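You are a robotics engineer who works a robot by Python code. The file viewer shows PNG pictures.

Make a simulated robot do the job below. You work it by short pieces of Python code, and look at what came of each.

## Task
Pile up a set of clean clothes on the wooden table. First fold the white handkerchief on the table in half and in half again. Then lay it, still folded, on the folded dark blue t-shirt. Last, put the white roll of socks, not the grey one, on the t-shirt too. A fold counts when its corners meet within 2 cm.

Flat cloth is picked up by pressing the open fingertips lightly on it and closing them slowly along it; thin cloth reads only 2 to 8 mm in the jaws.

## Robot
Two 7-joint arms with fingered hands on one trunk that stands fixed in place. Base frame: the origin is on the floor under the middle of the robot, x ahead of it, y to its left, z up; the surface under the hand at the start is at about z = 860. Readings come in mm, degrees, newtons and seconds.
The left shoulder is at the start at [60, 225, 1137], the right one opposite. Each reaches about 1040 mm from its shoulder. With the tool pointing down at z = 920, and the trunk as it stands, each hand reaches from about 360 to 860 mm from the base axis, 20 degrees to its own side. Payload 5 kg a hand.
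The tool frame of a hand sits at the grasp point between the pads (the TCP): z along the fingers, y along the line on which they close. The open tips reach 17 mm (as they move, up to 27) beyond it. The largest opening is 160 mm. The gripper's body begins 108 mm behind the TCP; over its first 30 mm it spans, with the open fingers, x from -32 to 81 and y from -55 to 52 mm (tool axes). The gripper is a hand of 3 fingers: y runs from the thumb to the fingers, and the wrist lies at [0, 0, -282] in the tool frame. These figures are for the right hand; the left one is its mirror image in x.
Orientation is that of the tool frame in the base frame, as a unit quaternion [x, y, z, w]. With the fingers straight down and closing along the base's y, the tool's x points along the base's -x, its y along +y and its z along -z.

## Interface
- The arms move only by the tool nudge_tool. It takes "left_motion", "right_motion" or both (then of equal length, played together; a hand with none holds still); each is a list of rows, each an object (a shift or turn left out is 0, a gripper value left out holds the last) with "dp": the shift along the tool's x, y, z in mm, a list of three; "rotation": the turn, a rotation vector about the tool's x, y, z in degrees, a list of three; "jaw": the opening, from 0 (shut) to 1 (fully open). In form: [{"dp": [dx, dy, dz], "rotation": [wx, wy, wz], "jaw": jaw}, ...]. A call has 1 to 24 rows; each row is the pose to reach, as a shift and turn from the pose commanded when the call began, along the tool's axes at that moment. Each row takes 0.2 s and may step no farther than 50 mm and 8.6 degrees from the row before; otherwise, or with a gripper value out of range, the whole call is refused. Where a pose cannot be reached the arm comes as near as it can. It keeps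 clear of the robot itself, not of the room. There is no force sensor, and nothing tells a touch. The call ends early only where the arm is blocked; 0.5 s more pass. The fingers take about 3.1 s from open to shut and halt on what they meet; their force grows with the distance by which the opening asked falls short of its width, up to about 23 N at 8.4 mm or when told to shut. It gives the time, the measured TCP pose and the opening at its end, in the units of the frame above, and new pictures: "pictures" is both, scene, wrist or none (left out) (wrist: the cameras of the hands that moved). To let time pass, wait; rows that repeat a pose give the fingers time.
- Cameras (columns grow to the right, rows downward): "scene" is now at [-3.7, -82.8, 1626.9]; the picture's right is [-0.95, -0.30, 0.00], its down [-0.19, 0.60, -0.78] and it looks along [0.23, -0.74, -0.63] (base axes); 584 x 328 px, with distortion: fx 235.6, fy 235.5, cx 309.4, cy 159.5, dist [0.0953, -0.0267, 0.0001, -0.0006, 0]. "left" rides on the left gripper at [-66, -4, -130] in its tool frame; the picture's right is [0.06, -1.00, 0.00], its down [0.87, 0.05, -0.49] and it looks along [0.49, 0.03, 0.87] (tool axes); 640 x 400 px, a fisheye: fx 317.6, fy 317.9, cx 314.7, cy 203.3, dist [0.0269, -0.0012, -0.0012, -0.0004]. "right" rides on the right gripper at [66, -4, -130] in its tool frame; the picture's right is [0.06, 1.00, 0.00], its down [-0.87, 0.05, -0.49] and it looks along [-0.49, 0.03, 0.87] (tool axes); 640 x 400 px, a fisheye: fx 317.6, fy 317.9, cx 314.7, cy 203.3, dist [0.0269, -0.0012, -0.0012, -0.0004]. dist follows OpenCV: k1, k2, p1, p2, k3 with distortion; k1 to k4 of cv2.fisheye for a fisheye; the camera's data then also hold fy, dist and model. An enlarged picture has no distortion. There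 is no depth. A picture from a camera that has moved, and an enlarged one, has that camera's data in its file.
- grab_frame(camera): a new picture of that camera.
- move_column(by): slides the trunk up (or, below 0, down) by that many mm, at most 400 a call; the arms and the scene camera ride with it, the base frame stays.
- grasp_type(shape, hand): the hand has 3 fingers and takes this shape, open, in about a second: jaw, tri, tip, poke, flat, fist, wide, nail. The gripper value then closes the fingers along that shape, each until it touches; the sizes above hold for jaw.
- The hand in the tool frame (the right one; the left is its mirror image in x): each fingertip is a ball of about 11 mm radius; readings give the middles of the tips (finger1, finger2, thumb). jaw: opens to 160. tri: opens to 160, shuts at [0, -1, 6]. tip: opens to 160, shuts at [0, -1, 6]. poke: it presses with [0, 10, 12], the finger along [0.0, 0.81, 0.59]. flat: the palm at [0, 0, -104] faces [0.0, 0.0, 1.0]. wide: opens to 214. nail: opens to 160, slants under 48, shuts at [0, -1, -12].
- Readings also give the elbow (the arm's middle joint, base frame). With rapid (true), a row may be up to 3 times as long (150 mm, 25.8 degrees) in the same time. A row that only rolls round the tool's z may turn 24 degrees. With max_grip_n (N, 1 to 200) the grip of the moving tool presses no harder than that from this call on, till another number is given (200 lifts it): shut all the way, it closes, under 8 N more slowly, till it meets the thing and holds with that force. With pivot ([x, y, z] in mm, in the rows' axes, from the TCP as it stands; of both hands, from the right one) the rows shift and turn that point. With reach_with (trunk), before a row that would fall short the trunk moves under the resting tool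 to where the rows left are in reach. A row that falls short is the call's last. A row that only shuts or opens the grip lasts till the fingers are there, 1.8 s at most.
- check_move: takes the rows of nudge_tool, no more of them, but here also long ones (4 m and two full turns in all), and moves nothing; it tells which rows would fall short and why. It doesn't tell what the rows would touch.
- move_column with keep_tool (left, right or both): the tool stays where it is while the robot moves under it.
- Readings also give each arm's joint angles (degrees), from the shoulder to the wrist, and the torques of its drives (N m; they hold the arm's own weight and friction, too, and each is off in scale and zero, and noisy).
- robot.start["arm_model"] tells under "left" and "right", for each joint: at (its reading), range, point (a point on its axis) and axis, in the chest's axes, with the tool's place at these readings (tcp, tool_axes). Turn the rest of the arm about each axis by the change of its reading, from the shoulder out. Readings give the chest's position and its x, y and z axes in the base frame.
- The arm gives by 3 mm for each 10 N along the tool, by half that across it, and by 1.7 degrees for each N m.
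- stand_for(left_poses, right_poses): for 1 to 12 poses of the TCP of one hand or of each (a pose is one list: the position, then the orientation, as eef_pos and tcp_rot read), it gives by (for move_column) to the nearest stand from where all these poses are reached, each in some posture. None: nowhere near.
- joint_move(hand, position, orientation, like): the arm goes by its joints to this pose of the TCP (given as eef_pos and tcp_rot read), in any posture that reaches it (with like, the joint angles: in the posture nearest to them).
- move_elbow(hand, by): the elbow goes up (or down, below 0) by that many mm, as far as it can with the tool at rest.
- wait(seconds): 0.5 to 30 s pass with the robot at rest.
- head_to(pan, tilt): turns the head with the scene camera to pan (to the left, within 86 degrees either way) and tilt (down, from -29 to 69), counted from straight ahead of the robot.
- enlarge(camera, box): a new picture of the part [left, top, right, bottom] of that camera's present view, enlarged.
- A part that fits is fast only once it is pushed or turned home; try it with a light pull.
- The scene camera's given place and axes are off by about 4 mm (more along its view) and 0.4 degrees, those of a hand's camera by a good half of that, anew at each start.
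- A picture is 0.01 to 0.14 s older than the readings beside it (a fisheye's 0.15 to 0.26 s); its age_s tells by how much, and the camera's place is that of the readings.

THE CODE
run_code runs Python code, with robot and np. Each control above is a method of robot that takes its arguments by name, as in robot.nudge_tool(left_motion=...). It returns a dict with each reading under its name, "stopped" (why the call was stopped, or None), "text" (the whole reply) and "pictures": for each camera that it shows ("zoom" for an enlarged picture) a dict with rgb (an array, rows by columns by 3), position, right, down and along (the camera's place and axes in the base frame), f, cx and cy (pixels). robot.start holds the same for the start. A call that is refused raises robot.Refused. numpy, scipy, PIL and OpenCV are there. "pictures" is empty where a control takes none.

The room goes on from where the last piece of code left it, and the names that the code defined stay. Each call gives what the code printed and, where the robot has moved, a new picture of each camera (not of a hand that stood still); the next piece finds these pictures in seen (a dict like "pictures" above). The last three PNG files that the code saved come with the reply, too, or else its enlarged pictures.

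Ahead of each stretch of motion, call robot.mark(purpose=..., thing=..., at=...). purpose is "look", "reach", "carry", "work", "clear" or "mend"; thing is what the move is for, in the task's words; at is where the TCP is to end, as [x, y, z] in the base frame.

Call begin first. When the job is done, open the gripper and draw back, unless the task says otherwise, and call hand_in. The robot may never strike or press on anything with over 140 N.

Request:
begin()

```text
The code runs in /workdir/runs/start0.
clock: 0.0
left_eef_pos: [532.3, -35.7, 1141.1]
left_tcp_rot: [0.001, 1.0, 0.001, 0.0]
left_grip_width: 160.0
left_shape: jaw
left_fingertips: [[-15.0, 90.9, 6.8], [15.3, 91.9, 6.0], [-0.1, -91.9, 5.5]]
left_joint angles: [-38.3, 33.4, -3.3, 85.1, -40.8, 87.9, 105.4]
left_joint torques: [-5.03, -18.8, 1.74, -12.48, -0.2, -0.14, -0.19]
left_elbow: [262.0, 185.9, 1484.6]
right_eef_pos: [479.0, -534.8, 1137.8]
right_tcp_rot: [0.0, 1.0, 0.0, 0.0]
right_grip_width: 159.9
right_shape: jaw
right_fingertips: [[14.8, 89.3, 7.1], [-14.9, 90.1, 6.8], [0.4, -91.3, 5.2]]
right_joint angles: [28.6, 10.0, 4.3, 88.9, -45.3, 87.4, -135.5]
right_joint torques: [-6.56, -12.92, 6.03, -9.02, -0.27, 0.34, 0.15]
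right_elbow: [156.2, -402.2, 1485.8]
trunk travel left (down, up): [-525.0, 65.0]
chest position: [0.6, 0.1, 1137.0]
chest axes: [[1.0, 0.0, -0.0001], [0.0, 1.0, 0.0001], [0.0001, -0.0001, 1.0]]
head pan, tilt: [-72.4, 39.0]
at 0 s; pictures: scene, right, left
```

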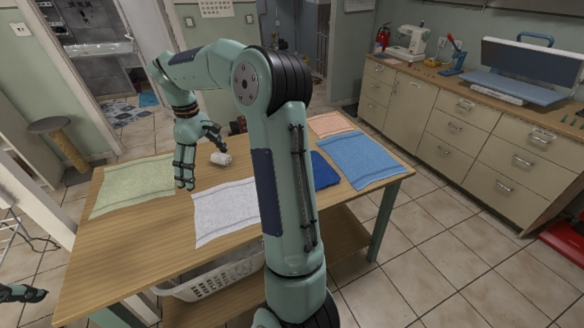

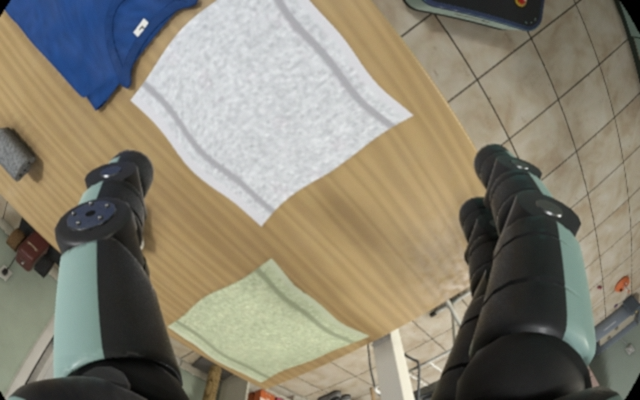

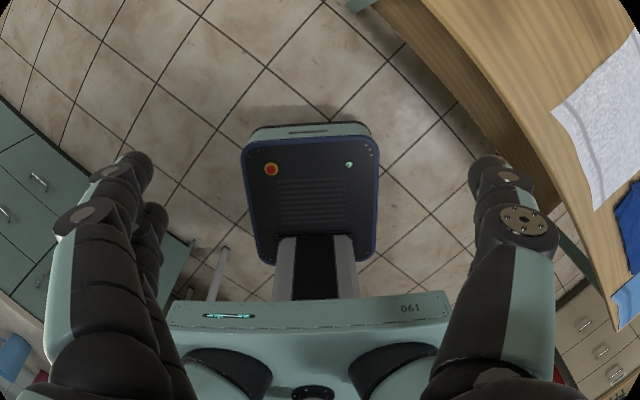

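```python
import json
s=robot.start
for k,v in s.items():
    if k not in('pictures','text'): print(k, v)
for c,p in s['pictures'].items():
    print(c,{k:(v if k!='rgb' else v.shape) for k,v in p.items()})
r=robot.enlarge(camera='scene',box=[60,90,430,298])
print(r['text'])
print({k:(v if k!='rgb' else v.shape) for k,v in r['pictures']['zoom'].items()})
```

```text
stopped None
clock 0.0
left_eef_pos [532.3, -35.7, 1141.1]
left_tcp_rot [0.001, 1.0, 0.001, 0.0]
left_grip_width 160.0
left_shape jaw
left_fingertips [[-15.0, 90.9, 6.8], [15.3, 91.9, 6.0], [-0.1, -91.9, 5.5]]
left_joint angles [-38.3, 33.4, -3.3, 85.1, -40.8, 87.9, 105.4]
left_joint torques [-5.03, -18.8, 1.74, -12.48, -0.2, -0.14, -0.19]
left_elbow [262.0, 185.9, 1484.6]
right_eef_pos [479.0, -534.8, 1137.8]
right_tcp_rot [0.0, 1.0, 0.0, 0.0]
right_grip_width 159.9
right_shape jaw
right_fingertips [[14.8, 89.3, 7.1], [-14.9, 90.1, 6.8], [0.4, -91.3, 5.2]]
right_joint angles [28.6, 10.0, 4.3, 88.9, -45.3, 87.4, -135.5]
right_joint torques [-6.56, -12.92, 6.03, -9.02, -0.27, 0.34, 0.15]
right_elbow [156.2, -402.2, 1485.8]
trunk travel left (down, up) [-525.0, 65.0]
chest position [0.6, 0.1, 1137.0]
chest axes [[1.0, 0.0, -0.0001], [0.0, 1.0, 0.0001], [0.0001, -0.0001, 1.0]]
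head pan, tilt [-72.4, 39.0]
arm_model {'left': {'at': [-38.32, 33.4, -3.34, 85.14, -40.76, 87.91, 105.35], 'range': [[-129.0, 129.0], [-84.0, 118.0], [-147.0, 147.0], [2.0, 147.0], [-164.0, 164.0], [-164.0, 164.0], [-172.0, 172.0]], 'point': [[59.9, 166.4, -160.4], [59.9, 225.0, 0.1], [111.9, 220.8, 108.7], [260.2, 186.7, 348.3], [356.5, 116.0, 353.1], [530.5, -35.8, 286.6], [530.6, -35.8, 216.6]], 'axis': [[-0.0001, 0.343, 0.9393], [0.6201, 0.737, -0.2691], [-0.4318, 0.0342, -0.9013], [0.5809, 0.775, -0.2488], [-0.7242, 0.6316, 0.2769], [0.229, 0.8352, 0.5], [-0.0006, 0.0004, 1.0]], 'slides': [False, False, False, False, False, False, False], 'tcp': [530.7, -35.9, 4.9], 'tool_axes': [[-1.0, -0.0001, -0.0006], [-0.0001, 1.0, -0.0004], [0.0006, -0.0004, -1.0]]}, 'right': {'at': [28.56, 10.01, 4.32, 88.91, -45.28, 87.38, -135.48], 'range': [[-129.0, 129.0], [-84.0, 118.0], [-147.0, 147.0], [2.0, 147.0], [-164.0, 164.0], [-164.0, 164.0], [-172.0, 172.0]], 'point': [[59.9, -166.1, -160.3], [59.9, -224.7, 0.1], [78.3, -274.8, 108.2], [156.2, -404.0, 348.6], [263.3, -457.0, 351.6], [479.9, -535.6, 283.4], [480.0, -535.6, 213.4]], 'axis': [[0.0001, 0.3428, -0.9394], [0.478, 0.8251, 0.3011], [0.1526, -0.4156, 0.8967], [0.4115, 0.8516, 0.3247], [0.9013, -0.3273, -0.2838], [0.6182, 0.6071, -0.4992], [0.0009, 0.0006, -1.0]], 'slides': [False, False, False, False, False, False, False], 'tcp': [480.2, -535.5, 1.6], 'tool_axes': [[-1.0, 0.0006, -0.0009], [0.0006, 1.0, 0.0006], [0.0009, 0.0006, -1.0]]}}
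scene {'position': array([  -3.7,  -82.8, 1626.9]), 'right': array([-0.9533, -0.3019,  0.    ]), 'down': array([-0.19  ,  0.5998, -0.7773]), 'along': array([ 0.2347, -0.741 , -0.6292]), 'f': 235.6, 'cx': 309.4, 'cy': 159.5, 'fy': 235.5, 'dist': array([ 0.0953, -0.0267,  0.0001, -0.0006,  0.    ]), 'model': 'radial', 'age_s': 0.025, 'rgb': (328, 584, 3)}
right {'position': array([ 414.3, -539.9, 1268. ]), 'right': array([-0.0616,  0.9981,  0.0018]), 'down': array([0.8684, 0.0528, 0.4931]), 'along': array([ 0.4921,  0.032 , -0.8699]), 'f': 317.6, 'cx': 314.7, 'cy': 203.3, 'fy': 317.9, 'dist': array([ 0.0269, -0.0012, -0.0012, -0.0004]), 'model': 'fisheye', 'age_s': 0.181, 'rgb': (400, 640, 3)}
left {'position': array([ 594.8,  -39.6, 1271.4]), 'right': array([-6.110e-02, -9.982e-01,  6.000e-04]), 'down': array([-0.8693,  0.0535,  0.4912]), 'along': array([-0.4904,  0.0294, -0.871 ]), 'f': 317.6, 'cx': 314.7, 'cy': 203.3, 'fy': 317.9, 'dist': array([ 0.0269, -0.0012, -0.0012, -0.0004]), 'model': 'fisheye', 'age_s': 0.225, 'rgb': (400, 640, 3)}
1.62 times; it has an f, cx and cy of its own
{'position': array([  -3.7,  -82.8, 1626.9]), 'right': array([-0.9533, -0.3019,  0.    ]), 'down': array([-0.19  ,  0.5998, -0.7773]), 'along': array([ 0.2347, -0.741 , -0.6292]), 'f': 380.8, 'cx': 385.0, 'cy': 110.6, 'age_s': 0.025, 'rgb': (327, 584, 3)}
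at 0 s; pictures: 002_zoom.png
```

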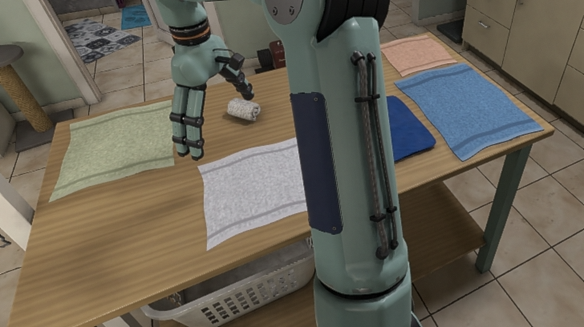

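```python
import cv2
from PIL import Image
from scipy.spatial.transform import Rotation as R
def ray(p,uv):
    uv=np.atleast_2d(np.array(uv,float))
    fx=p['f'];fy=p.get('fy',fx)
    K=np.array([[fx,0,p['cx']],[0,fy,p['cy']],[0,0,1.]])
    m=p.get('model')
    if m=='fisheye':
        n=cv2.fisheye.undistortPoints(uv.reshape(-1,1,2),K,np.array(p['dist'],float)).reshape(-1,2)
    elif m=='radial':
        n=cv2.undistortPoints(uv.reshape(-1,1,2),K,np.array(p['dist'],float)).reshape(-1,2)
    else:
        n=(uv-[p['cx'],p['cy']])/[fx,fy]
    d=n[:,:1]*p['right']+n[:,1:]*p['down']+p['along']
    return d/np.linalg.norm(d,axis=1,keepdims=True)
def onz(p,uv,z=860):
    d=ray(p,uv);t=(z-p['position'][2])/d[:,2]
    return p['position']+d*t[:,None]
def proj(p,P):
    P=np.atleast_2d(np.array(P,float))-p['position']
    c=np.stack([P@p['right'],P@p['down'],P@p['along']],1)
    fx=p['f'];fy=p.get('fy',fx);m=p.get('model')
    if m=='fisheye':
        r=np.hypot(c[:,0],c[:,1])+1e-9;th=np.arctan2(r,c[:,2]);k=p['dist']
        td=th*(1+k[0]*th**2+k[1]*th**4+k[2]*th**6+k[3]*th**8)
        x=c[:,0]/r*td;y=c[:,1]/r*td
        bad=th>1.5
    else:
        x=c[:,0]/c[:,2];y=c[:,1]/c[:,2];bad=c[:,2]<=0
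        if m=='radial':
            k1,k2,p1,p2,k3=p['dist'];r2=x*x+y*y;s=1+k1*r2+k2*r2**2+k3*r2**3
            bad|=r2>3.2
            x,y=x*s+2*p1*x*y+p2*(r2+2*x*x),y*s+p1*(r2+2*y*y)+2*p2*x*y
    uv=np.stack([x*fx+p['cx'],y*fy+p['cy']],1);uv[bad]=-1e4
    return uv
def topview(p,x0,x1,y0,y1,z=860,s=1.0,grid=100,name=None):
    # picture: columns = -y (left to right), rows = -x (top is +x)
    W=int((y1-y0)*s);H=int((x1-x0)*s)
    yy,xx=np.meshgrid(y1-np.arange(W)/s,x1-np.arange(H)/s)
    uv=proj(p,np.stack([xx.ravel(),yy.ravel(),np.full(xx.size,z)],1)).astype(np.float32)
    im=cv2.remap(np.ascontiguousarray(p['rgb']),uv[:,0].reshape(H,W),uv[:,1].reshape(H,W),cv2.INTER_CUBIC)
    if grid:
        o=im.copy()
        for x in np.arange(np.ceil(x0/grid)*grid,x1+1,grid):
            r=int(round((x1-x)*s));cv2.line(o,(0,r),(W,r),(255,0,0),1);cv2.putText(im,str(int(x)),(2,r-2),0,0.4,(255,255,0),1);cv2.putText(o,str(int(x)),(2,r-2),0,0.4,(255,255,0),1)
        for y in np.arange(np.ceil(y0/grid)*grid,y1+1,grid):
            c=int(round((y1-y)*s));cv2.line(o,(c,0),(c,H),(255,0,0),1);cv2.putText(im,str(int(y)),(c+2,12),0,0.4,(255,255,0),1);cv2.putText(o,str(int(y)),(c+2,12),0,0.4,(255,255,0),1)
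        im=cv2.addWeighted(im,0.65,o,0.35,0)
    if name: Image.fromarray(im).save(name)
    return im
P0=robot.start['pictures']
topview(P0['scene'],-500,1100,-1500,-100,s=0.65,name='a.png')
topview(P0['right'],-500,1100,-1500,-100,s=0.65,name='b.png')
topview(P0['left'],-500,1100,-1500,-100,s=0.65,name='c.png')
```

```text
at 0 s; pictures: a.png, b.png, c.png
```

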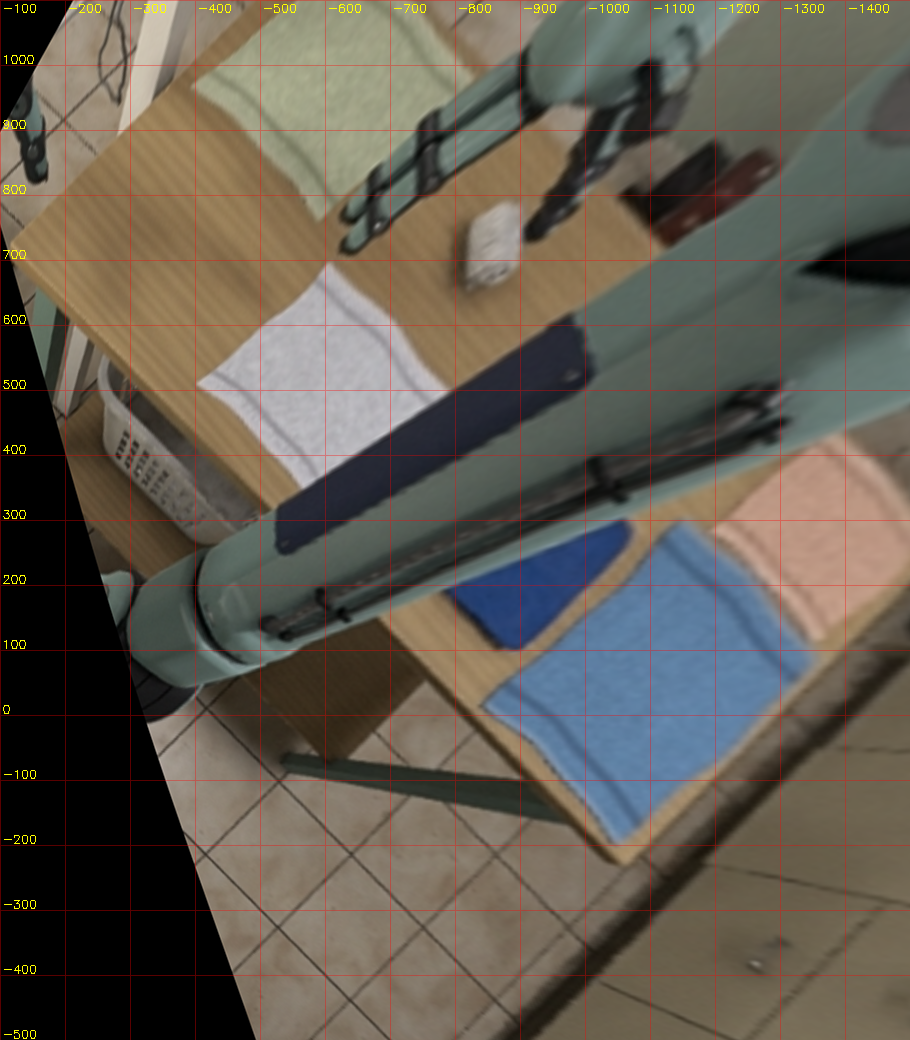

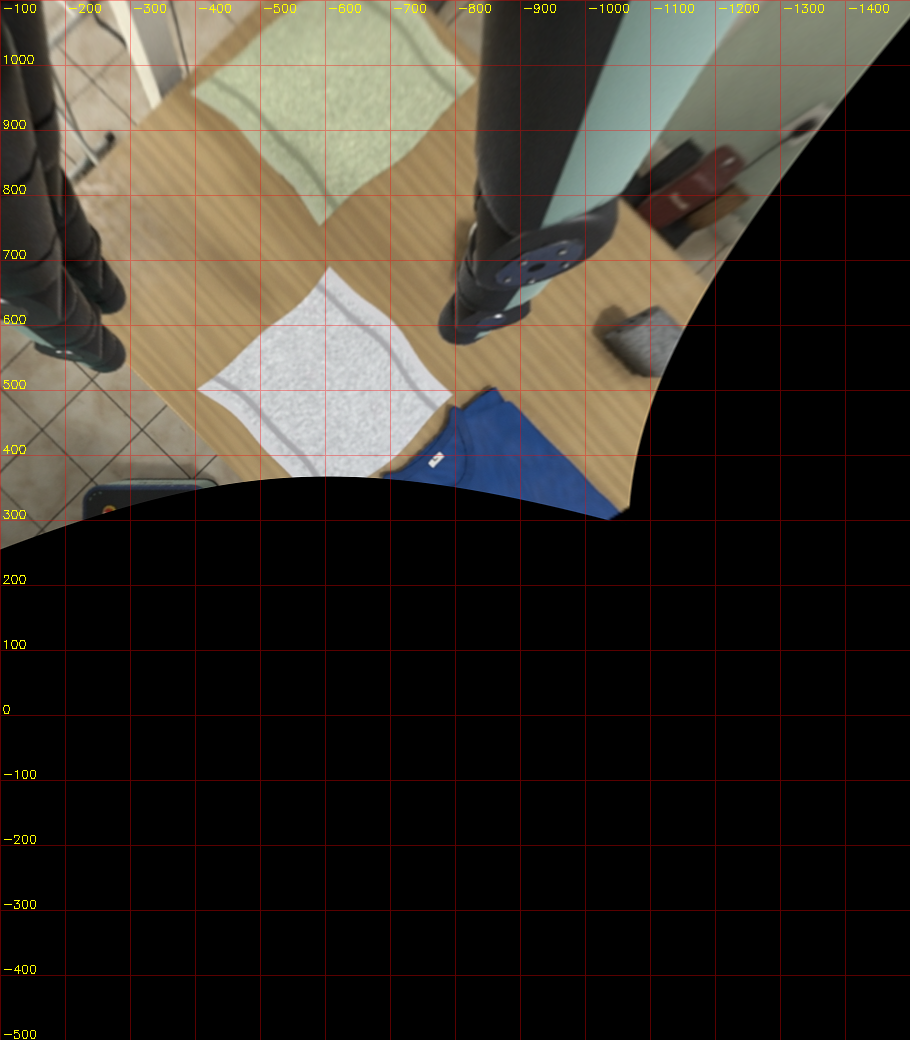

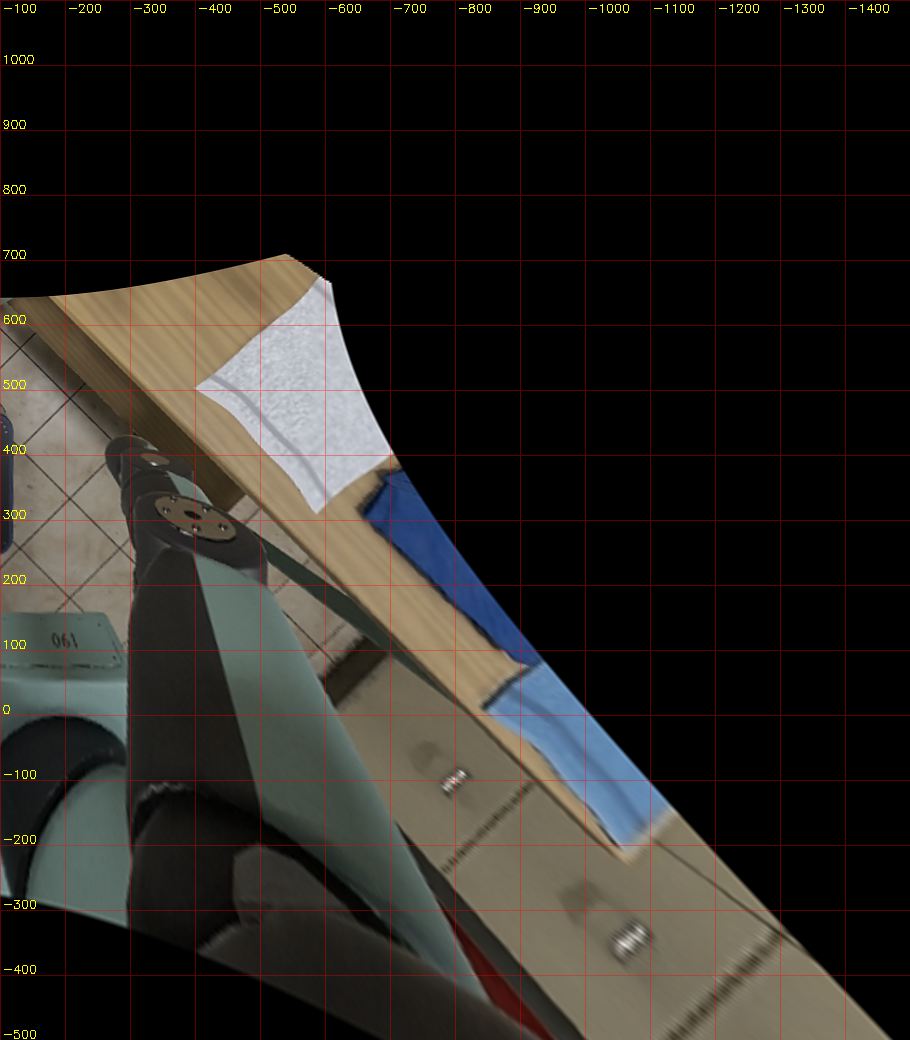

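```python
z1=robot.enlarge(camera='right',box=[110,0,430,240])['pictures']['zoom']
z2=robot.enlarge(camera='left',box=[500,20,640,240])['pictures']['zoom']
z3=robot.enlarge(camera='scene',box=[170,130,290,255])['pictures']['zoom']
for z in (z1,z2,z3): print({k:(v if k!='rgb' else v.shape) for k,v in z.items()})
```

```text
{'position': array([ 414.3, -539.9, 1268. ]), 'right': array([-0.0616,  0.9981,  0.0018]), 'down': array([0.8684, 0.0528, 0.4931]), 'along': array([ 0.4921,  0.032 , -0.8699]), 'f': 486.7, 'cx': 426.7, 'cy': 499.0, 'age_s': 0.181, 'rgb': (640, 640, 3)}
{'position': array([ 594.8,  -39.6, 1271.4]), 'right': array([-6.110e-02, -9.982e-01,  6.000e-04]), 'down': array([-0.8693,  0.0535,  0.4912]), 'along': array([-0.4904,  0.0294, -0.871 ]), 'f': 275.7, 'cx': 48.6, 'cy': 591.0, 'age_s': 0.225, 'rgb': (640, 640, 3)}
{'position': array([  -3.7,  -82.8, 1626.9]), 'right': array([-0.9533, -0.3019,  0.    ]), 'down': array([-0.19  ,  0.5998, -0.7773]), 'along': array([ 0.2347, -0.741 , -0.6292]), 'f': 624.2, 'cx': 496.4, 'cy': 78.0, 'age_s': 0.025, 'rgb': (327, 584, 3)}
at 0 s; pictures: 003_zoom.png, 004_zoom.png, 005_zoom.png
```

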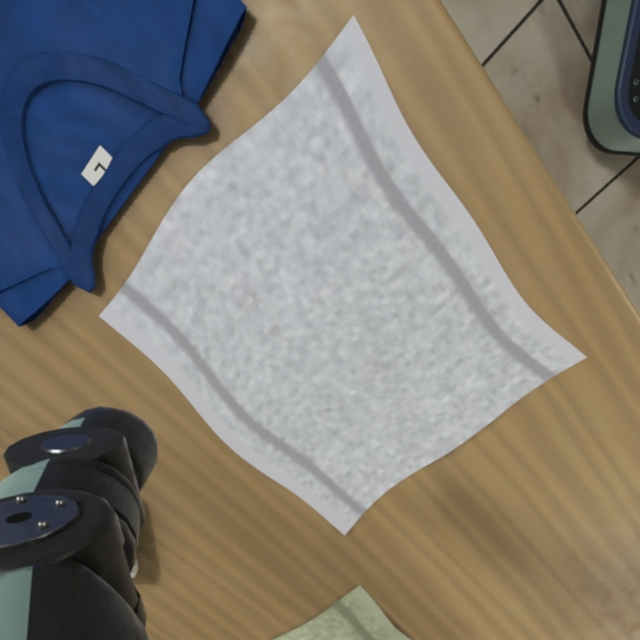

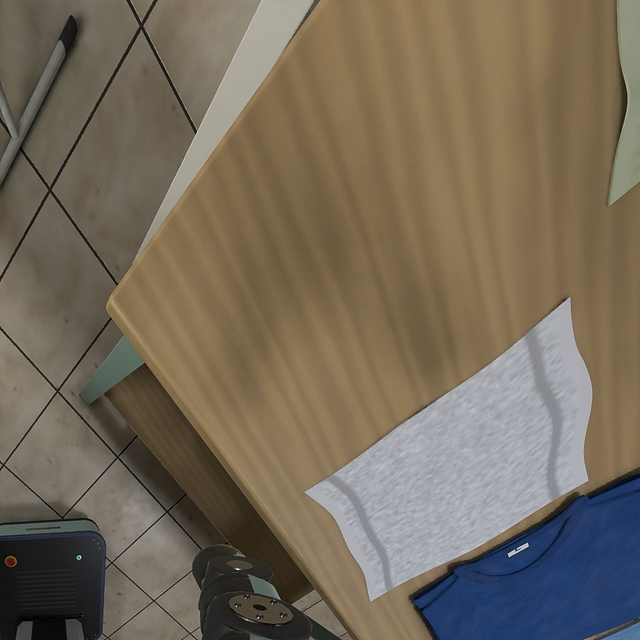

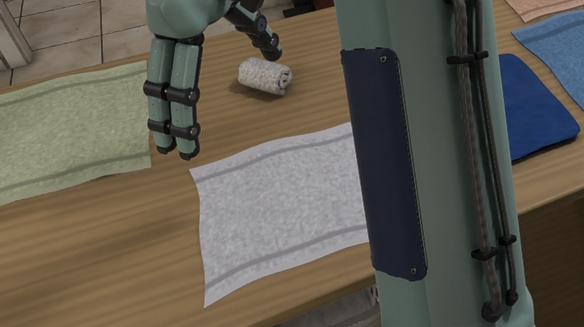

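```python
def tri(obs):
    A=np.zeros((3,3));b=np.zeros(3);rs=[]
    for p,uv in obs:
        d=ray(p,uv)[0];M=np.eye(3)-np.outer(d,d);A+=M;b+=M@p['position'];rs.append((M,p['position']))
    X=np.linalg.solve(A,b)
    return X.round(1),[round(float(np.linalg.norm(M@(X-o))),1) for M,o in rs]
cs={'A':[(z1,(587,357)),(z2,(305,492)),(z3,(204,308))],'B':[(z1,(346,535)),(z2,(570,296)),(z3,(189.5,169))],'C':[(z1,(99,317)),(z2,(588,481))],'D':[(z1,(353,14)),(z2,(371,601))]}
for k,o in cs.items():
    print(k,tri(o),[onz(p,uv,860)[0].round(0) for p,uv in o])
print('green',tri([(z1,(359,585)),(z2,(609,206))]))
topview(z1,250,750,-900,-350,s=1.6,grid=50,name='a.png')
topview(z2,50,750,-1100,-350,s=1.2,grid=50,name='b.png')
z4=robot.enlarge(camera='right',box=[0,0,200,200])['pictures']['zoom']
topview(z4,50,750,-1200,-550,s=1.2,grid=50,name='c.png')
```

```text
A (array([ 503.7, -399.6,  862. ]), [2.5, 1.1, 3.0]) [array([ 502., -401.,  860.]), array([ 502., -400.,  860.]), array([ 508., -400.,  860.])]
B (array([ 690.6, -602.6,  862.2]), [0.6, 0.9, 1.2]) [array([ 692., -603.,  860.]), array([ 690., -604.,  860.]), array([ 694., -605.,  860.])]
C (array([ 494. , -795.3,  858.1]), [1.5, 1.5]) [array([ 495., -795.,  860.]), array([ 493., -790.,  860.])]
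D (array([ 305.2, -592. ,  856.8]), [0.9, 0.9]) [array([ 305., -591.,  860.]), array([ 308., -588.,  860.])]
green (array([ 754.6, -590.5,  859.1]), [1.0, 1.0])
at 0 s; pictures: a.png, b.png, c.png
```

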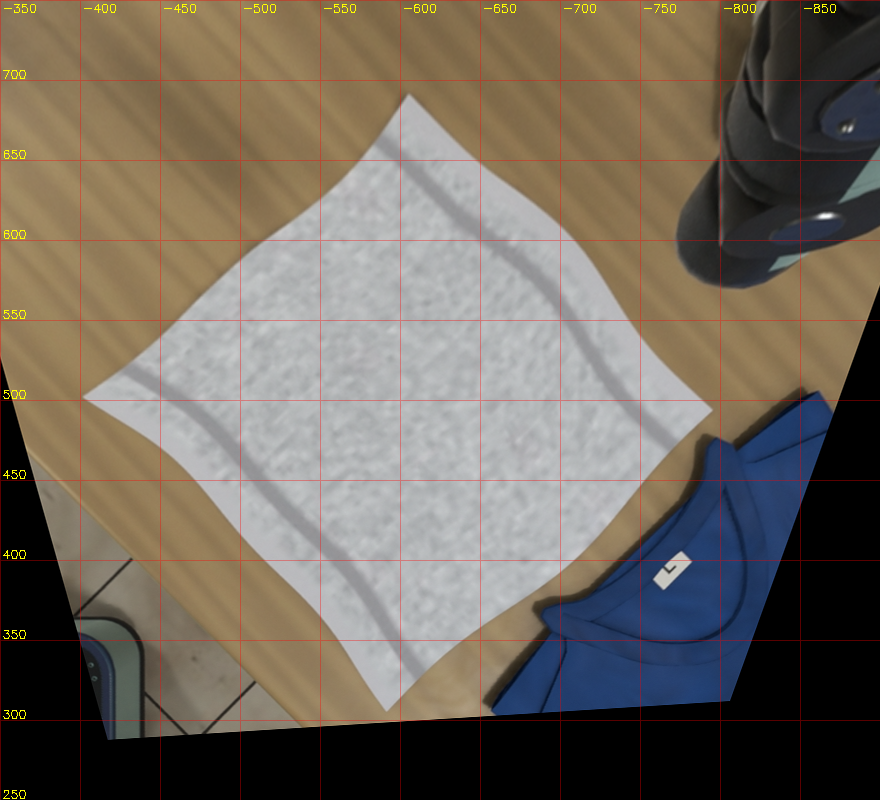

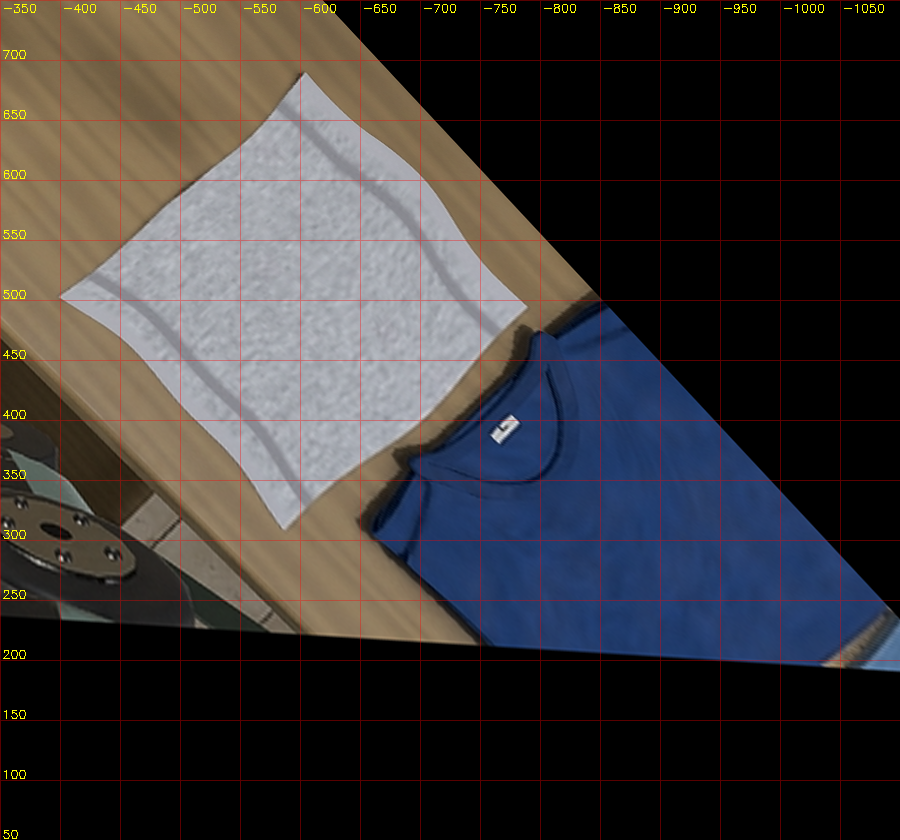

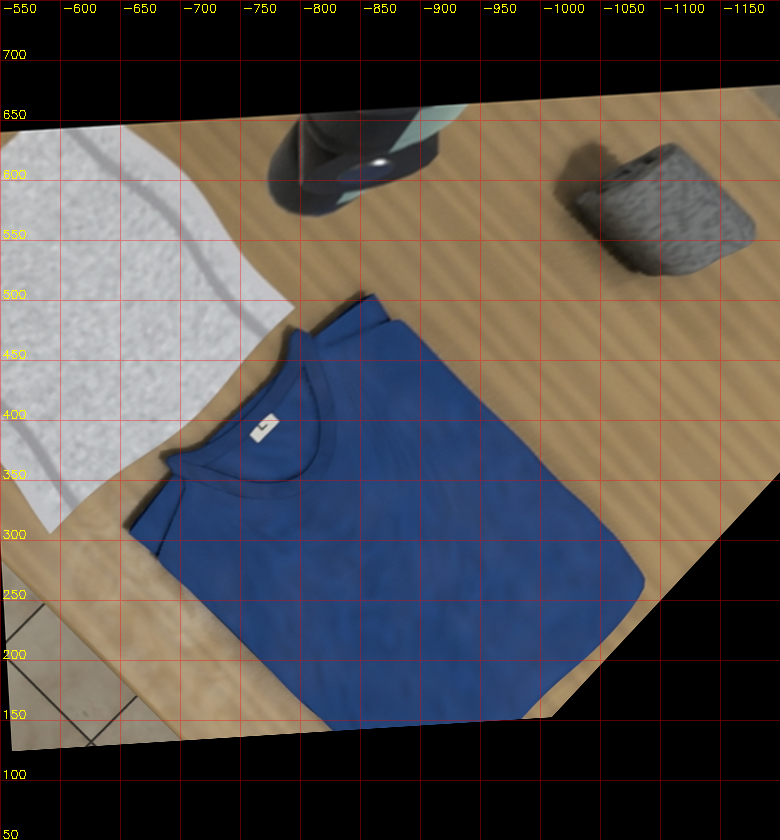

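```python
za=robot.enlarge(camera='right',box=[320,30,425,135])['pictures']['zoom']
zb=robot.enlarge(camera='left',box=[545,90,640,215])['pictures']['zoom']
zc=robot.enlarge(camera='scene',box=[195,140,250,175])['pictures']['zoom']
for z in (za,zb,zc): print({k:(v if k!='rgb' else v.shape) for k,v in z.items() if k in('f','cx','cy','rgb')})
```

```text
{'f': 1563.9, 'cx': -5.8, 'cy': 980.8, 'rgb': (640, 640, 3)}
{'f': 797.6, 'cx': -694.0, 'cy': 529.6, 'rgb': (640, 640, 3)}
{'f': 2217.1, 'cx': 1096.5, 'cy': 182.1, 'rgb': (327, 584, 3)}
at 0 s; pictures: 007_zoom.png, 008_zoom.png, 009_zoom.png
```

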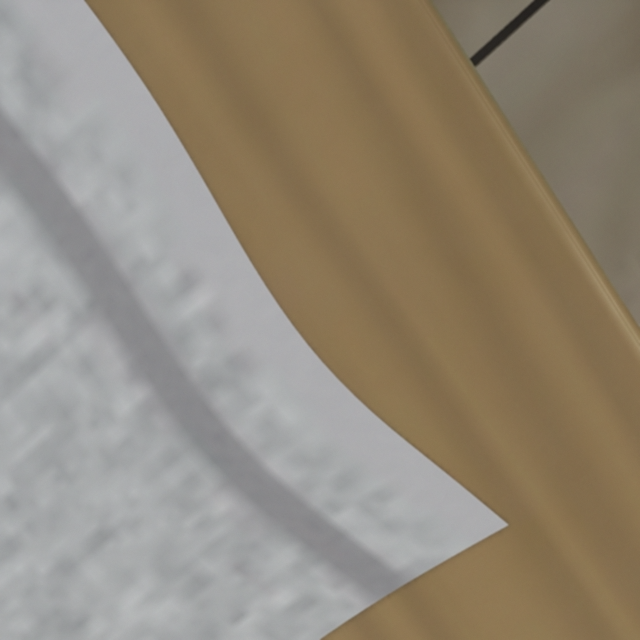

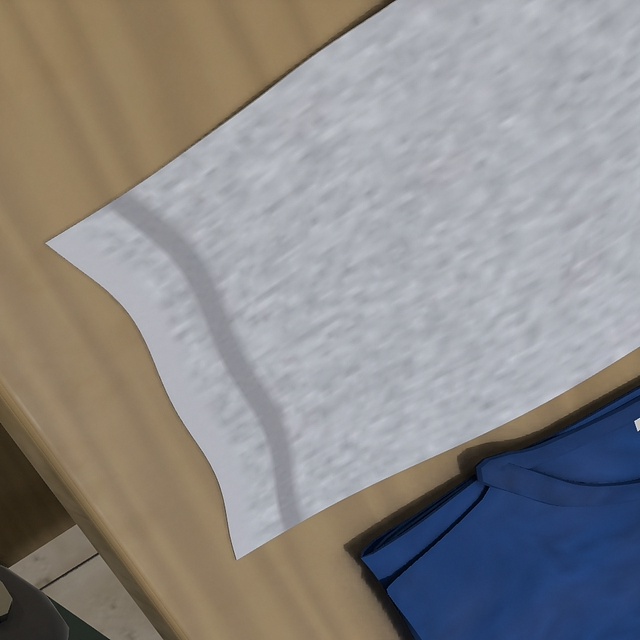

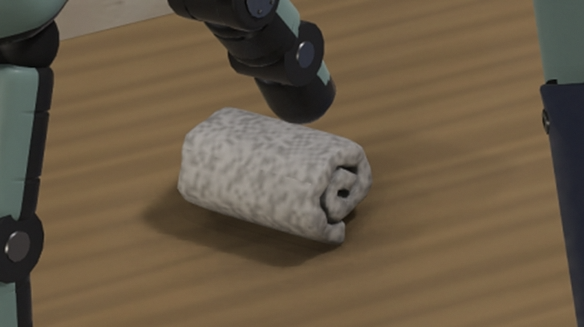

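```python
from scipy.spatial.transform import Slerp
A_=np.array([503,-400.]);B_=np.array([691,-603.]);C_=np.array([494,-794.]);D_=np.array([306,-590.])
O=np.append((A_+B_+C_+D_)/4,0)
az=np.radians(43.2)
U=np.array([np.cos(az),np.sin(az),0]);V=np.array([np.sin(az),-np.cos(az),0]);Z=np.array([0,0,1.])
def W(u,v,z): return O+u*U+v*V+z*Z
def uv(P):
    P=np.array(P,float);d=P[...,:2]-O[:2];return np.stack([d@U[:2],d@V[:2]],-1).round(1)
print([uv(c) for c in (A_,B_,C_,D_)])
def down(yaz):
    y=np.array([np.cos(np.radians(yaz)),np.sin(np.radians(yaz)),0]);z=-Z
    return R.from_matrix(np.stack([np.cross(y,z),y,z],1))
def lean(Rm,d,deg):
    # wrist leans toward horizontal direction d
    ax=np.cross(Z,d);ax=ax/np.linalg.norm(ax)
    return R.from_rotvec(ax*np.radians(deg))*Rm
cmd={'left':[np.array([531.8,-35.8,1141.4]),R.from_quat([0,1,0,0]),1.0],'right':[np.array([479.9,-535.1,1138.2]),R.from_quat([0,1,0,0]),1.0]}
def rows(h,poses):
    p0,R0,_=cmd[h];out=[]
    for p,Rm,j in poses:
        out.append({'dp':[float(x) for x in R0.inv().apply(np.array(p)-p0)],'rotation':[float(x) for x in np.degrees((R0.inv()*Rm).as_rotvec())],'jaw':float(j)})
    return out
R1=down(43.2)
for t in (10,15,20,25):
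    r=robot.check_move(left_motion=rows('left',[(W(0,-105,950),lean(R1,-V,t),.4),(W(0,-105,884),lean(R1,-V,t),.4)]),right_motion=rows('right',[(W(0,95,950),R1,.4),(W(0,95,884),R1,.4)]))
    print(t,r['text'])
```

```text
[array([ 138. , -140.3]), array([136. , 136.3]), array([-138.3,  140.7]), array([-135.7, -136.7])]
10 left hand would fall short: row 1, 2 (row 1: the arm is stretched; short by 48.0 mm and 4.0 degrees; no clear posture reaches the last pose from here; it does with the tool turned by [-22.0, -21.0, 0.0] degrees about the base axes; with reach_with the robot looks for a place from which the rows are in reach)
left fingertips at the last pose, as now bent (base frame): [[503.0, -470.0, 881.0], [483.0, -448.0, 876.0], [359.0, -584.0, 879.0]]
right fingertips at the last pose, as now bent (base frame): [[619.0, -594.0, 877.0], [640.0, -616.0, 877.0], [497.0, -729.0, 879.0]]
15 left hand would fall short: row 1, 2 (row 1: the arm is stretched; short by 9.0 mm and 1.0 degrees; another posture of the arm reaches the last pose; with reach_with the robot looks for a place from which the rows are in reach)
left fingertips at the last pose, as now bent (base frame): [[503.0, -470.0, 883.0], [483.0, -449.0, 875.0], [360.0, -584.0, 880.0]]
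right fingertips at the last pose, as now bent (base frame): [[619.0, -594.0, 877.0], [640.0, -616.0, 877.0], [497.0, -729.0, 879.0]]
20 every row is in reach
left fingertips at the last pose, as now bent (base frame): [[503.0, -470.0, 884.0], [484.0, -449.0, 874.0], [360.0, -585.0, 880.0]]
right fingertips at the last pose, as now bent (base frame): [[619.0, -594.0, 877.0], [640.0, -616.0, 877.0], [497.0, -729.0, 879.0]]
25 every row is in reach
left fingertips at the last pose, as now bent (base frame): [[503.0, -470.0, 885.0], [485.0, -450.0, 873.0], [360.0, -585.0, 880.0]]
right fingertips at the last pose, as now bent (base frame): [[619.0, -594.0, 877.0], [640.0, -616.0, 877.0], [497.0, -729.0, 879.0]]
at 0 s; pictures: scene
```

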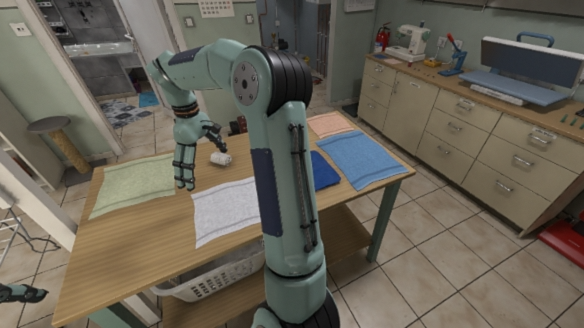

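```python
def seq(t,sv,ln,su=0):
    L=[];Rr=[]
    pts=[(0,0,950,0),(0,0,868,0),(su/2,sv/2,930,0),(su,sv,1000,0),(su+60,sv,970,ln*.4),(su+115,sv,925,ln*.8),(su+150,sv,885,ln),(su+175,sv,885,ln),(su+190,sv,980,ln)]
    for u,v,z,l in pts:
        RL=lean(lean(R1,-V,t),U,l) if l else lean(R1,-V,t)
        RR=lean(R1,U,l) if l else R1
        L.append((W(u,-105+v,z),RL,.3));Rr.append((W(u,95+v,z),RR,.3))
    return rows('left',L),rows('right',Rr)
for t,sv,ln,su in [(20,0,30,0),(20,-15,30,-30),(22,-15,30,-30),(20,-20,25,-40)]:
    a,b=seq(t,sv,ln,su)
    print(t,sv,ln,su,robot.check_move(left_motion=a,right_motion=b)['text'].split('\nleft fingertips')[0])
```

```text
20 0 30 0 left hand would fall short: row 9 (row 9: the arm would meet the other arm; short by 9.0 mm and 0.0 degrees; another posture of the arm reaches the last pose; with reach_with the robot looks for a place from which the rows are in reach)
right hand would fall short: row 8, 9 (row 8: the arm is stretched; short by 17.0 mm and 0.0 degrees; no clear posture reaches the last pose from here; it does with the tool turned by [1.0, -28.0, 11.0] degrees about the base axes; with reach_with the robot looks for a place from which the rows are in reach)
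20 -15 30 -30 every row is in reach
22 -15 30 -30 every row is in reach
20 -20 25 -40 every row is in reach
at 0 s; pictures: scene
```

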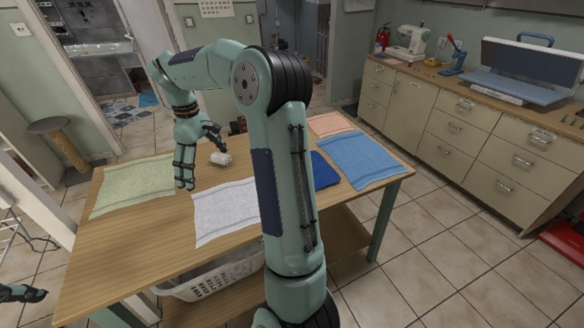

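```python
log=[]
def short(r):
    for k in ('clock','stopped','left_eef_pos','left_tcp_rot','left_grip_width','left_fingertips','left_joint angles','left_joint torques','left_elbow','right_eef_pos','right_tcp_rot','right_grip_width','right_fingertips','right_joint angles','right_joint torques','right_elbow','chest position'):
        if k in r: print(k,r[k])
def tipsw(r,h):
    return (np.array(r[h+'_eef_pos'])+R.from_quat(r[h+'_tcp_rot']).apply(r[h+'_fingertips']))
def go(left=None,right=None,**kw):
    a={}
    if left is not None:a['left_motion']=rows('left',left)
    if right is not None:a['right_motion']=rows('right',right)
    r=robot.nudge_tool(**a,**kw)
    for h,ps in (('left',left),('right',right)):
        if ps is not None:
            cmd[h]=[np.array(ps[-1][0],float),ps[-1][1],ps[-1][2]]
            e=np.array(r[h+'_eef_pos'])-cmd[h][0]
            er=np.degrees((R.from_quat(r[h+'_tcp_rot'])*cmd[h][1].inv()).as_rotvec())
            print(h,'err',e.round(1),er.round(1),'width',r[h+'_grip_width'])
    if r['stopped']: print('STOPPED',r['stopped'],r['text'])
    log.append(r);return r
from scipy.interpolate import PchipInterpolator,CubicSpline
def path(h,keys,n,ease=True,ts=None):
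    ks=[tuple(cmd[h])]+list(keys)
    P=np.array([k[0] for k in ks],float);Rs=R.concatenate([k[1] for k in ks]);J=np.array([k[2] for k in ks],float)
    if ts is None:
        d=[max(np.linalg.norm(P[i+1]-P[i]),np.degrees((Rs[i].inv()*Rs[i+1]).magnitude())*5,1e-3) for i in range(len(ks)-1)]
        ts=np.r_[0,np.cumsum(d)]/np.sum(d)
    t=np.arange(1,n+1)/n
    if ease: t=0.35*t+0.65*(t*t*(3-2*t))
    t=np.clip(t,0,1);t[-1]=1
    ts=np.array(ts,float);ts[-1]=1
    pp=PchipInterpolator(ts,P)(t) if len(ks)>2 else P[0]+(P[1]-P[0])*t[:,None]
    rr=Slerp(ts,Rs)(t);jj=np.interp(t,ts,J)
    out=[(pp[i],rr[i],float(jj[i])) for i in range(n)]
    q=[ks[0]]+out
    st=max(np.linalg.norm(q[i+1][0]-q[i][0]) for i in range(n));ro=max(np.degrees((q[i][1].inv()*q[i+1][1]).magnitude()) for i in range(n))
    print(h,'max step',round(st,1),round(ro,1))
    return out
RL=lean(R1,-V,20);RR=R1
pl=path('left',[(W(0,-106,930),RL,60/160)],17)
pr=path('right',[(W(0,95,930),RR,60/160)],17)
c=robot.check_move(left_motion=rows('left',pl),right_motion=rows('right',pr))['text'];print(c)
if c.startswith('every row'):
    robot.mark(purpose='reach',thing='white handkerchief',at=[float(x) for x in W(0,95,885)])
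    r=go(pl,pr);short(r)
```

```text
left max step 41.9 3.9
right max step 20.2 3.6
every row is in reach
left fingertips at the last pose, as now bent (base frame): [[502.0, -469.0, 930.0], [483.0, -449.0, 920.0], [359.0, -584.0, 926.0]]
right fingertips at the last pose, as now bent (base frame): [[619.0, -594.0, 923.0], [640.0, -616.0, 923.0], [497.0, -729.0, 925.0]]
left err [-1.5  0.1  1.3] [0.3 0.3 0.1] width 59.2
right err [0.8 0.1 0.4] [0.3 0.  0. ] width 55.8
clock 4.0
stopped None
left_eef_pos [424.4, -519.4, 931.3]
left_tcp_rot [0.391, 0.905, -0.068, 0.156]
left_grip_width 59.2
left_fingertips [[-14.9, 40.8, 5.4], [15.7, 41.9, 5.9], [0.3, -39.4, 4.6]]
left_joint angles [-63.4, 86.6, 6.3, 36.9, -43.2, 67.9, 99.6]
left_joint torques [-2.22, -32.6, 0.73, -13.19, -0.28, -0.59, -0.1]
left_elbow [237.3, -121.9, 1247.0]
right_eef_pos [564.3, -665.9, 930.4]
right_tcp_rot [0.397, 0.918, 0.002, -0.001]
right_grip_width 55.8
right_fingertips [[14.9, 38.9, 6.4], [-14.7, 38.2, 6.1], [0.5, -36.8, 4.4]]
right_joint angles [35.2, 40.0, -4.5, 66.3, -34.6, 73.1, -96.5]
right_joint torques [-9.35, -19.52, 5.14, -8.35, -0.24, 0.15, 0.14]
right_elbow [293.6, -480.9, 1345.9]
chest position [0.6, 0.2, 1137.3]
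at 4 s; pictures: scene, right, left
```

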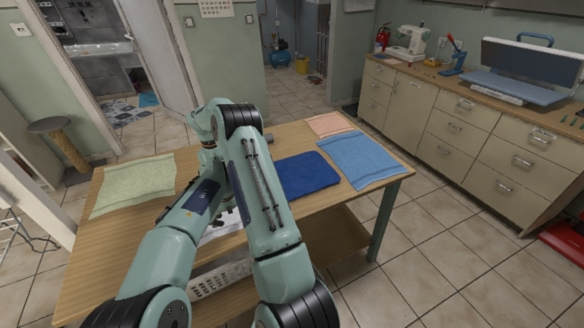

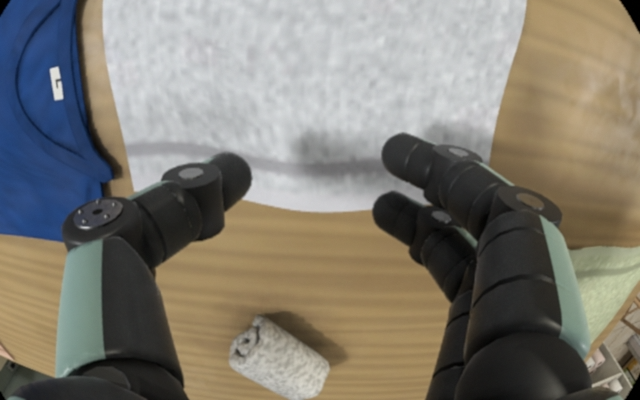

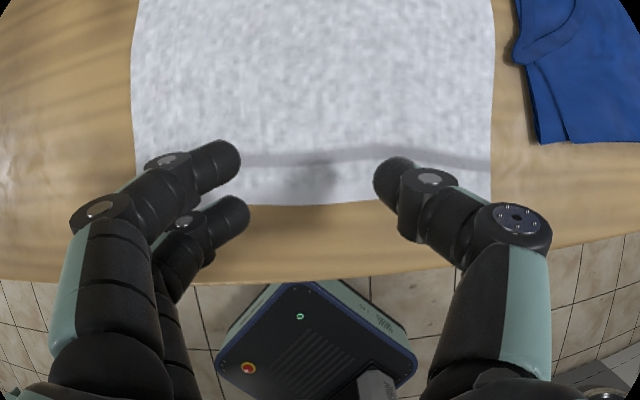

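```python
def tv(p,u0,u1,v0,v1,z=860,s=2.0,grid=50,name=None,marks=()):
    # picture: right = -u, up = +v
    Wd=int((u1-u0)*s);H=int((v1-v0)*s)
    uu,vv=np.meshgrid(u1-np.arange(Wd)/s,v1-np.arange(H)/s)
    Pw=O+uu.reshape(-1,1)*U+vv.reshape(-1,1)*V+z*Z
    q=proj(p,Pw).astype(np.float32)
    im=cv2.remap(np.ascontiguousarray(p['rgb']),q[:,0].reshape(H,Wd),q[:,1].reshape(H,Wd),cv2.INTER_CUBIC)
    if grid:
        o=im.copy()
        for v in np.arange(np.ceil(v0/grid)*grid,v1+1,grid):
            r_=int(round((v1-v)*s));cv2.line(o,(0,r_),(Wd,r_),(255,0,0),1)
        for u in np.arange(np.ceil(u0/grid)*grid,u1+1,grid):
            c_=int(round((u1-u)*s));cv2.line(o,(c_,0),(c_,H),(255,0,0),1)
        im=cv2.addWeighted(im,0.7,o,0.3,0)
        for v in np.arange(np.ceil(v0/grid)*grid,v1+1,grid):
            cv2.putText(im,str(int(v)),(2,int(round((v1-v)*s))-2),0,0.4,(255,255,0),1)
        for u in np.arange(np.ceil(u0/grid)*grid,u1+1,grid):
            cv2.putText(im,str(int(u)),(int(round((u1-u)*s))+2,12),0,0.4,(255,255,0),1)
    for m in marks: cv2.circle(im,(int((u1-m[0])*s),int((v1-m[1])*s)),4,(0,255,0),1)
    if name: Image.fromarray(im).save(name)
    return im
H1={k:dict(v) for k,v in seen.items()}
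def hp(im):
    g=cv2.cvtColor(im,cv2.COLOR_RGB2GRAY).astype(np.float32);return cv2.GaussianBlur(g,(0,0),2)-cv2.GaussianBlur(g,(0,0),10)
def match(pa,pb,u,v,z=860,w=30,m=12):
    a=hp(tv(pa,u-w,u+w,v-w,v+w,z,2,0));b=hp(tv(pb,u-w-m,u+w+m,v-w-m,v+w+m,z,2,0))
    c=cv2.matchTemplate(b,a,cv2.TM_CCOEFF_NORMED);i,j=np.unravel_index(c.argmax(),c.shape)
    du=m-j/2;dv=m-i/2
    X=tri([(pa,proj(pa,W(u,v,z))[0]),(pb,proj(pb,W(u+du,v+dv,z))[0])])
    return round(float(c.max()),2),du,dv,X
for u,v in [(-90,80),(0,80),(90,80),(-90,100),(0,95)]:
    print('R-R0',u,v,match(H1['right'],z1,u,v))
for u,v in [(-90,-80),(0,-80),(90,-80),(0,-30)]:
    print('L-R0',u,v,match(H1['left'],z1,u,v))
    print('L-L0',u,v,match(H1['left'],z2,u,v))
tl=[uv(t) for t in tipsw(r,'left')];tr=[uv(t) for t in tipsw(r,'right')];print(tl,tr)
tv(H1['right'],-220,220,-50,400,name='a.png',marks=tr);tv(H1['left'],-220,220,-220,100,name='b.png',marks=tl);tv(z1,-220,220,-220,200,name='c.png',marks=tl+tr)
```

```text
R-R0 -90 80 (0.8, np.float64(-1.5), np.float64(2.0), (array([ 487.7, -717.9,  860.1]), [1.1, 1.1]))
R-R0 0 80 (0.66, np.float64(-3.0), np.float64(2.5), (array([ 550.5, -654.8,  869.7]), [1.7, 1.7]))
R-R0 90 80 (0.22, np.float64(-4.5), np.float64(2.0), (array([ 609.7, -595.7,  876.4]), [0.8, 0.8]))
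R-R0 -90 100 (0.37, np.float64(-1.5), np.float64(2.0), (array([ 501.5, -733. ,  859. ]), [1.1, 1.1]))
R-R0 0 95 (0.82, np.float64(-3.0), np.float64(2.0), (array([ 560.8, -665.6,  867.9]), [1.7, 1.7]))
L-R0 -90 -80 (0.49, np.float64(-7.0), np.float64(-2.0), (array([ 368.9, -609.1,  827.9]), [0.9, 0.9]))
L-L0 -90 -80 (0.51, np.float64(-2.5), np.float64(-4.5), (array([ 375.3, -599.9,  859. ]), [2.5, 2.5]))
L-R0 0 -80 (0.86, np.float64(-7.5), np.float64(-1.5), (array([ 455. , -544.3,  542.8]), [0.2, 0.2]))
L-L0 0 -80 (0.87, np.float64(-3.5), np.float64(-3.5), (array([ 441.4, -537.6,  861.3]), [2.4, 2.4]))
L-R0 90 -80 (0.36, np.float64(-2.5), np.float64(-11.5), (array([ 497.9, -478.7,  884. ]), [5.6, 5.6]))
L-L0 90 -80 (0.34, np.float64(-12.0), np.float64(-12.0), (array([ 500.2, -475.5,  865.2]), [7.7, 7.7]))
L-R0 0 -30 (0.99, np.float64(-7.5), np.float64(-1.5), (array([ 475.2, -577.3,  857. ]), [3.8, 3.8]))
L-L0 0 -30 (0.98, np.float64(-3.5), np.float64(-4.0), (array([ 475.2, -573.4,  862.1]), [2.5, 2.5]))
[array([ 39.7, -91.3]), array([  40.8, -120. ]), array([ -40.5, -105.8])] [array([39.5, 80.5]), array([ 38.9, 110.1]), array([-36.2,  95. ])]
at 4 s; pictures: a.png, b.png, c.png
```

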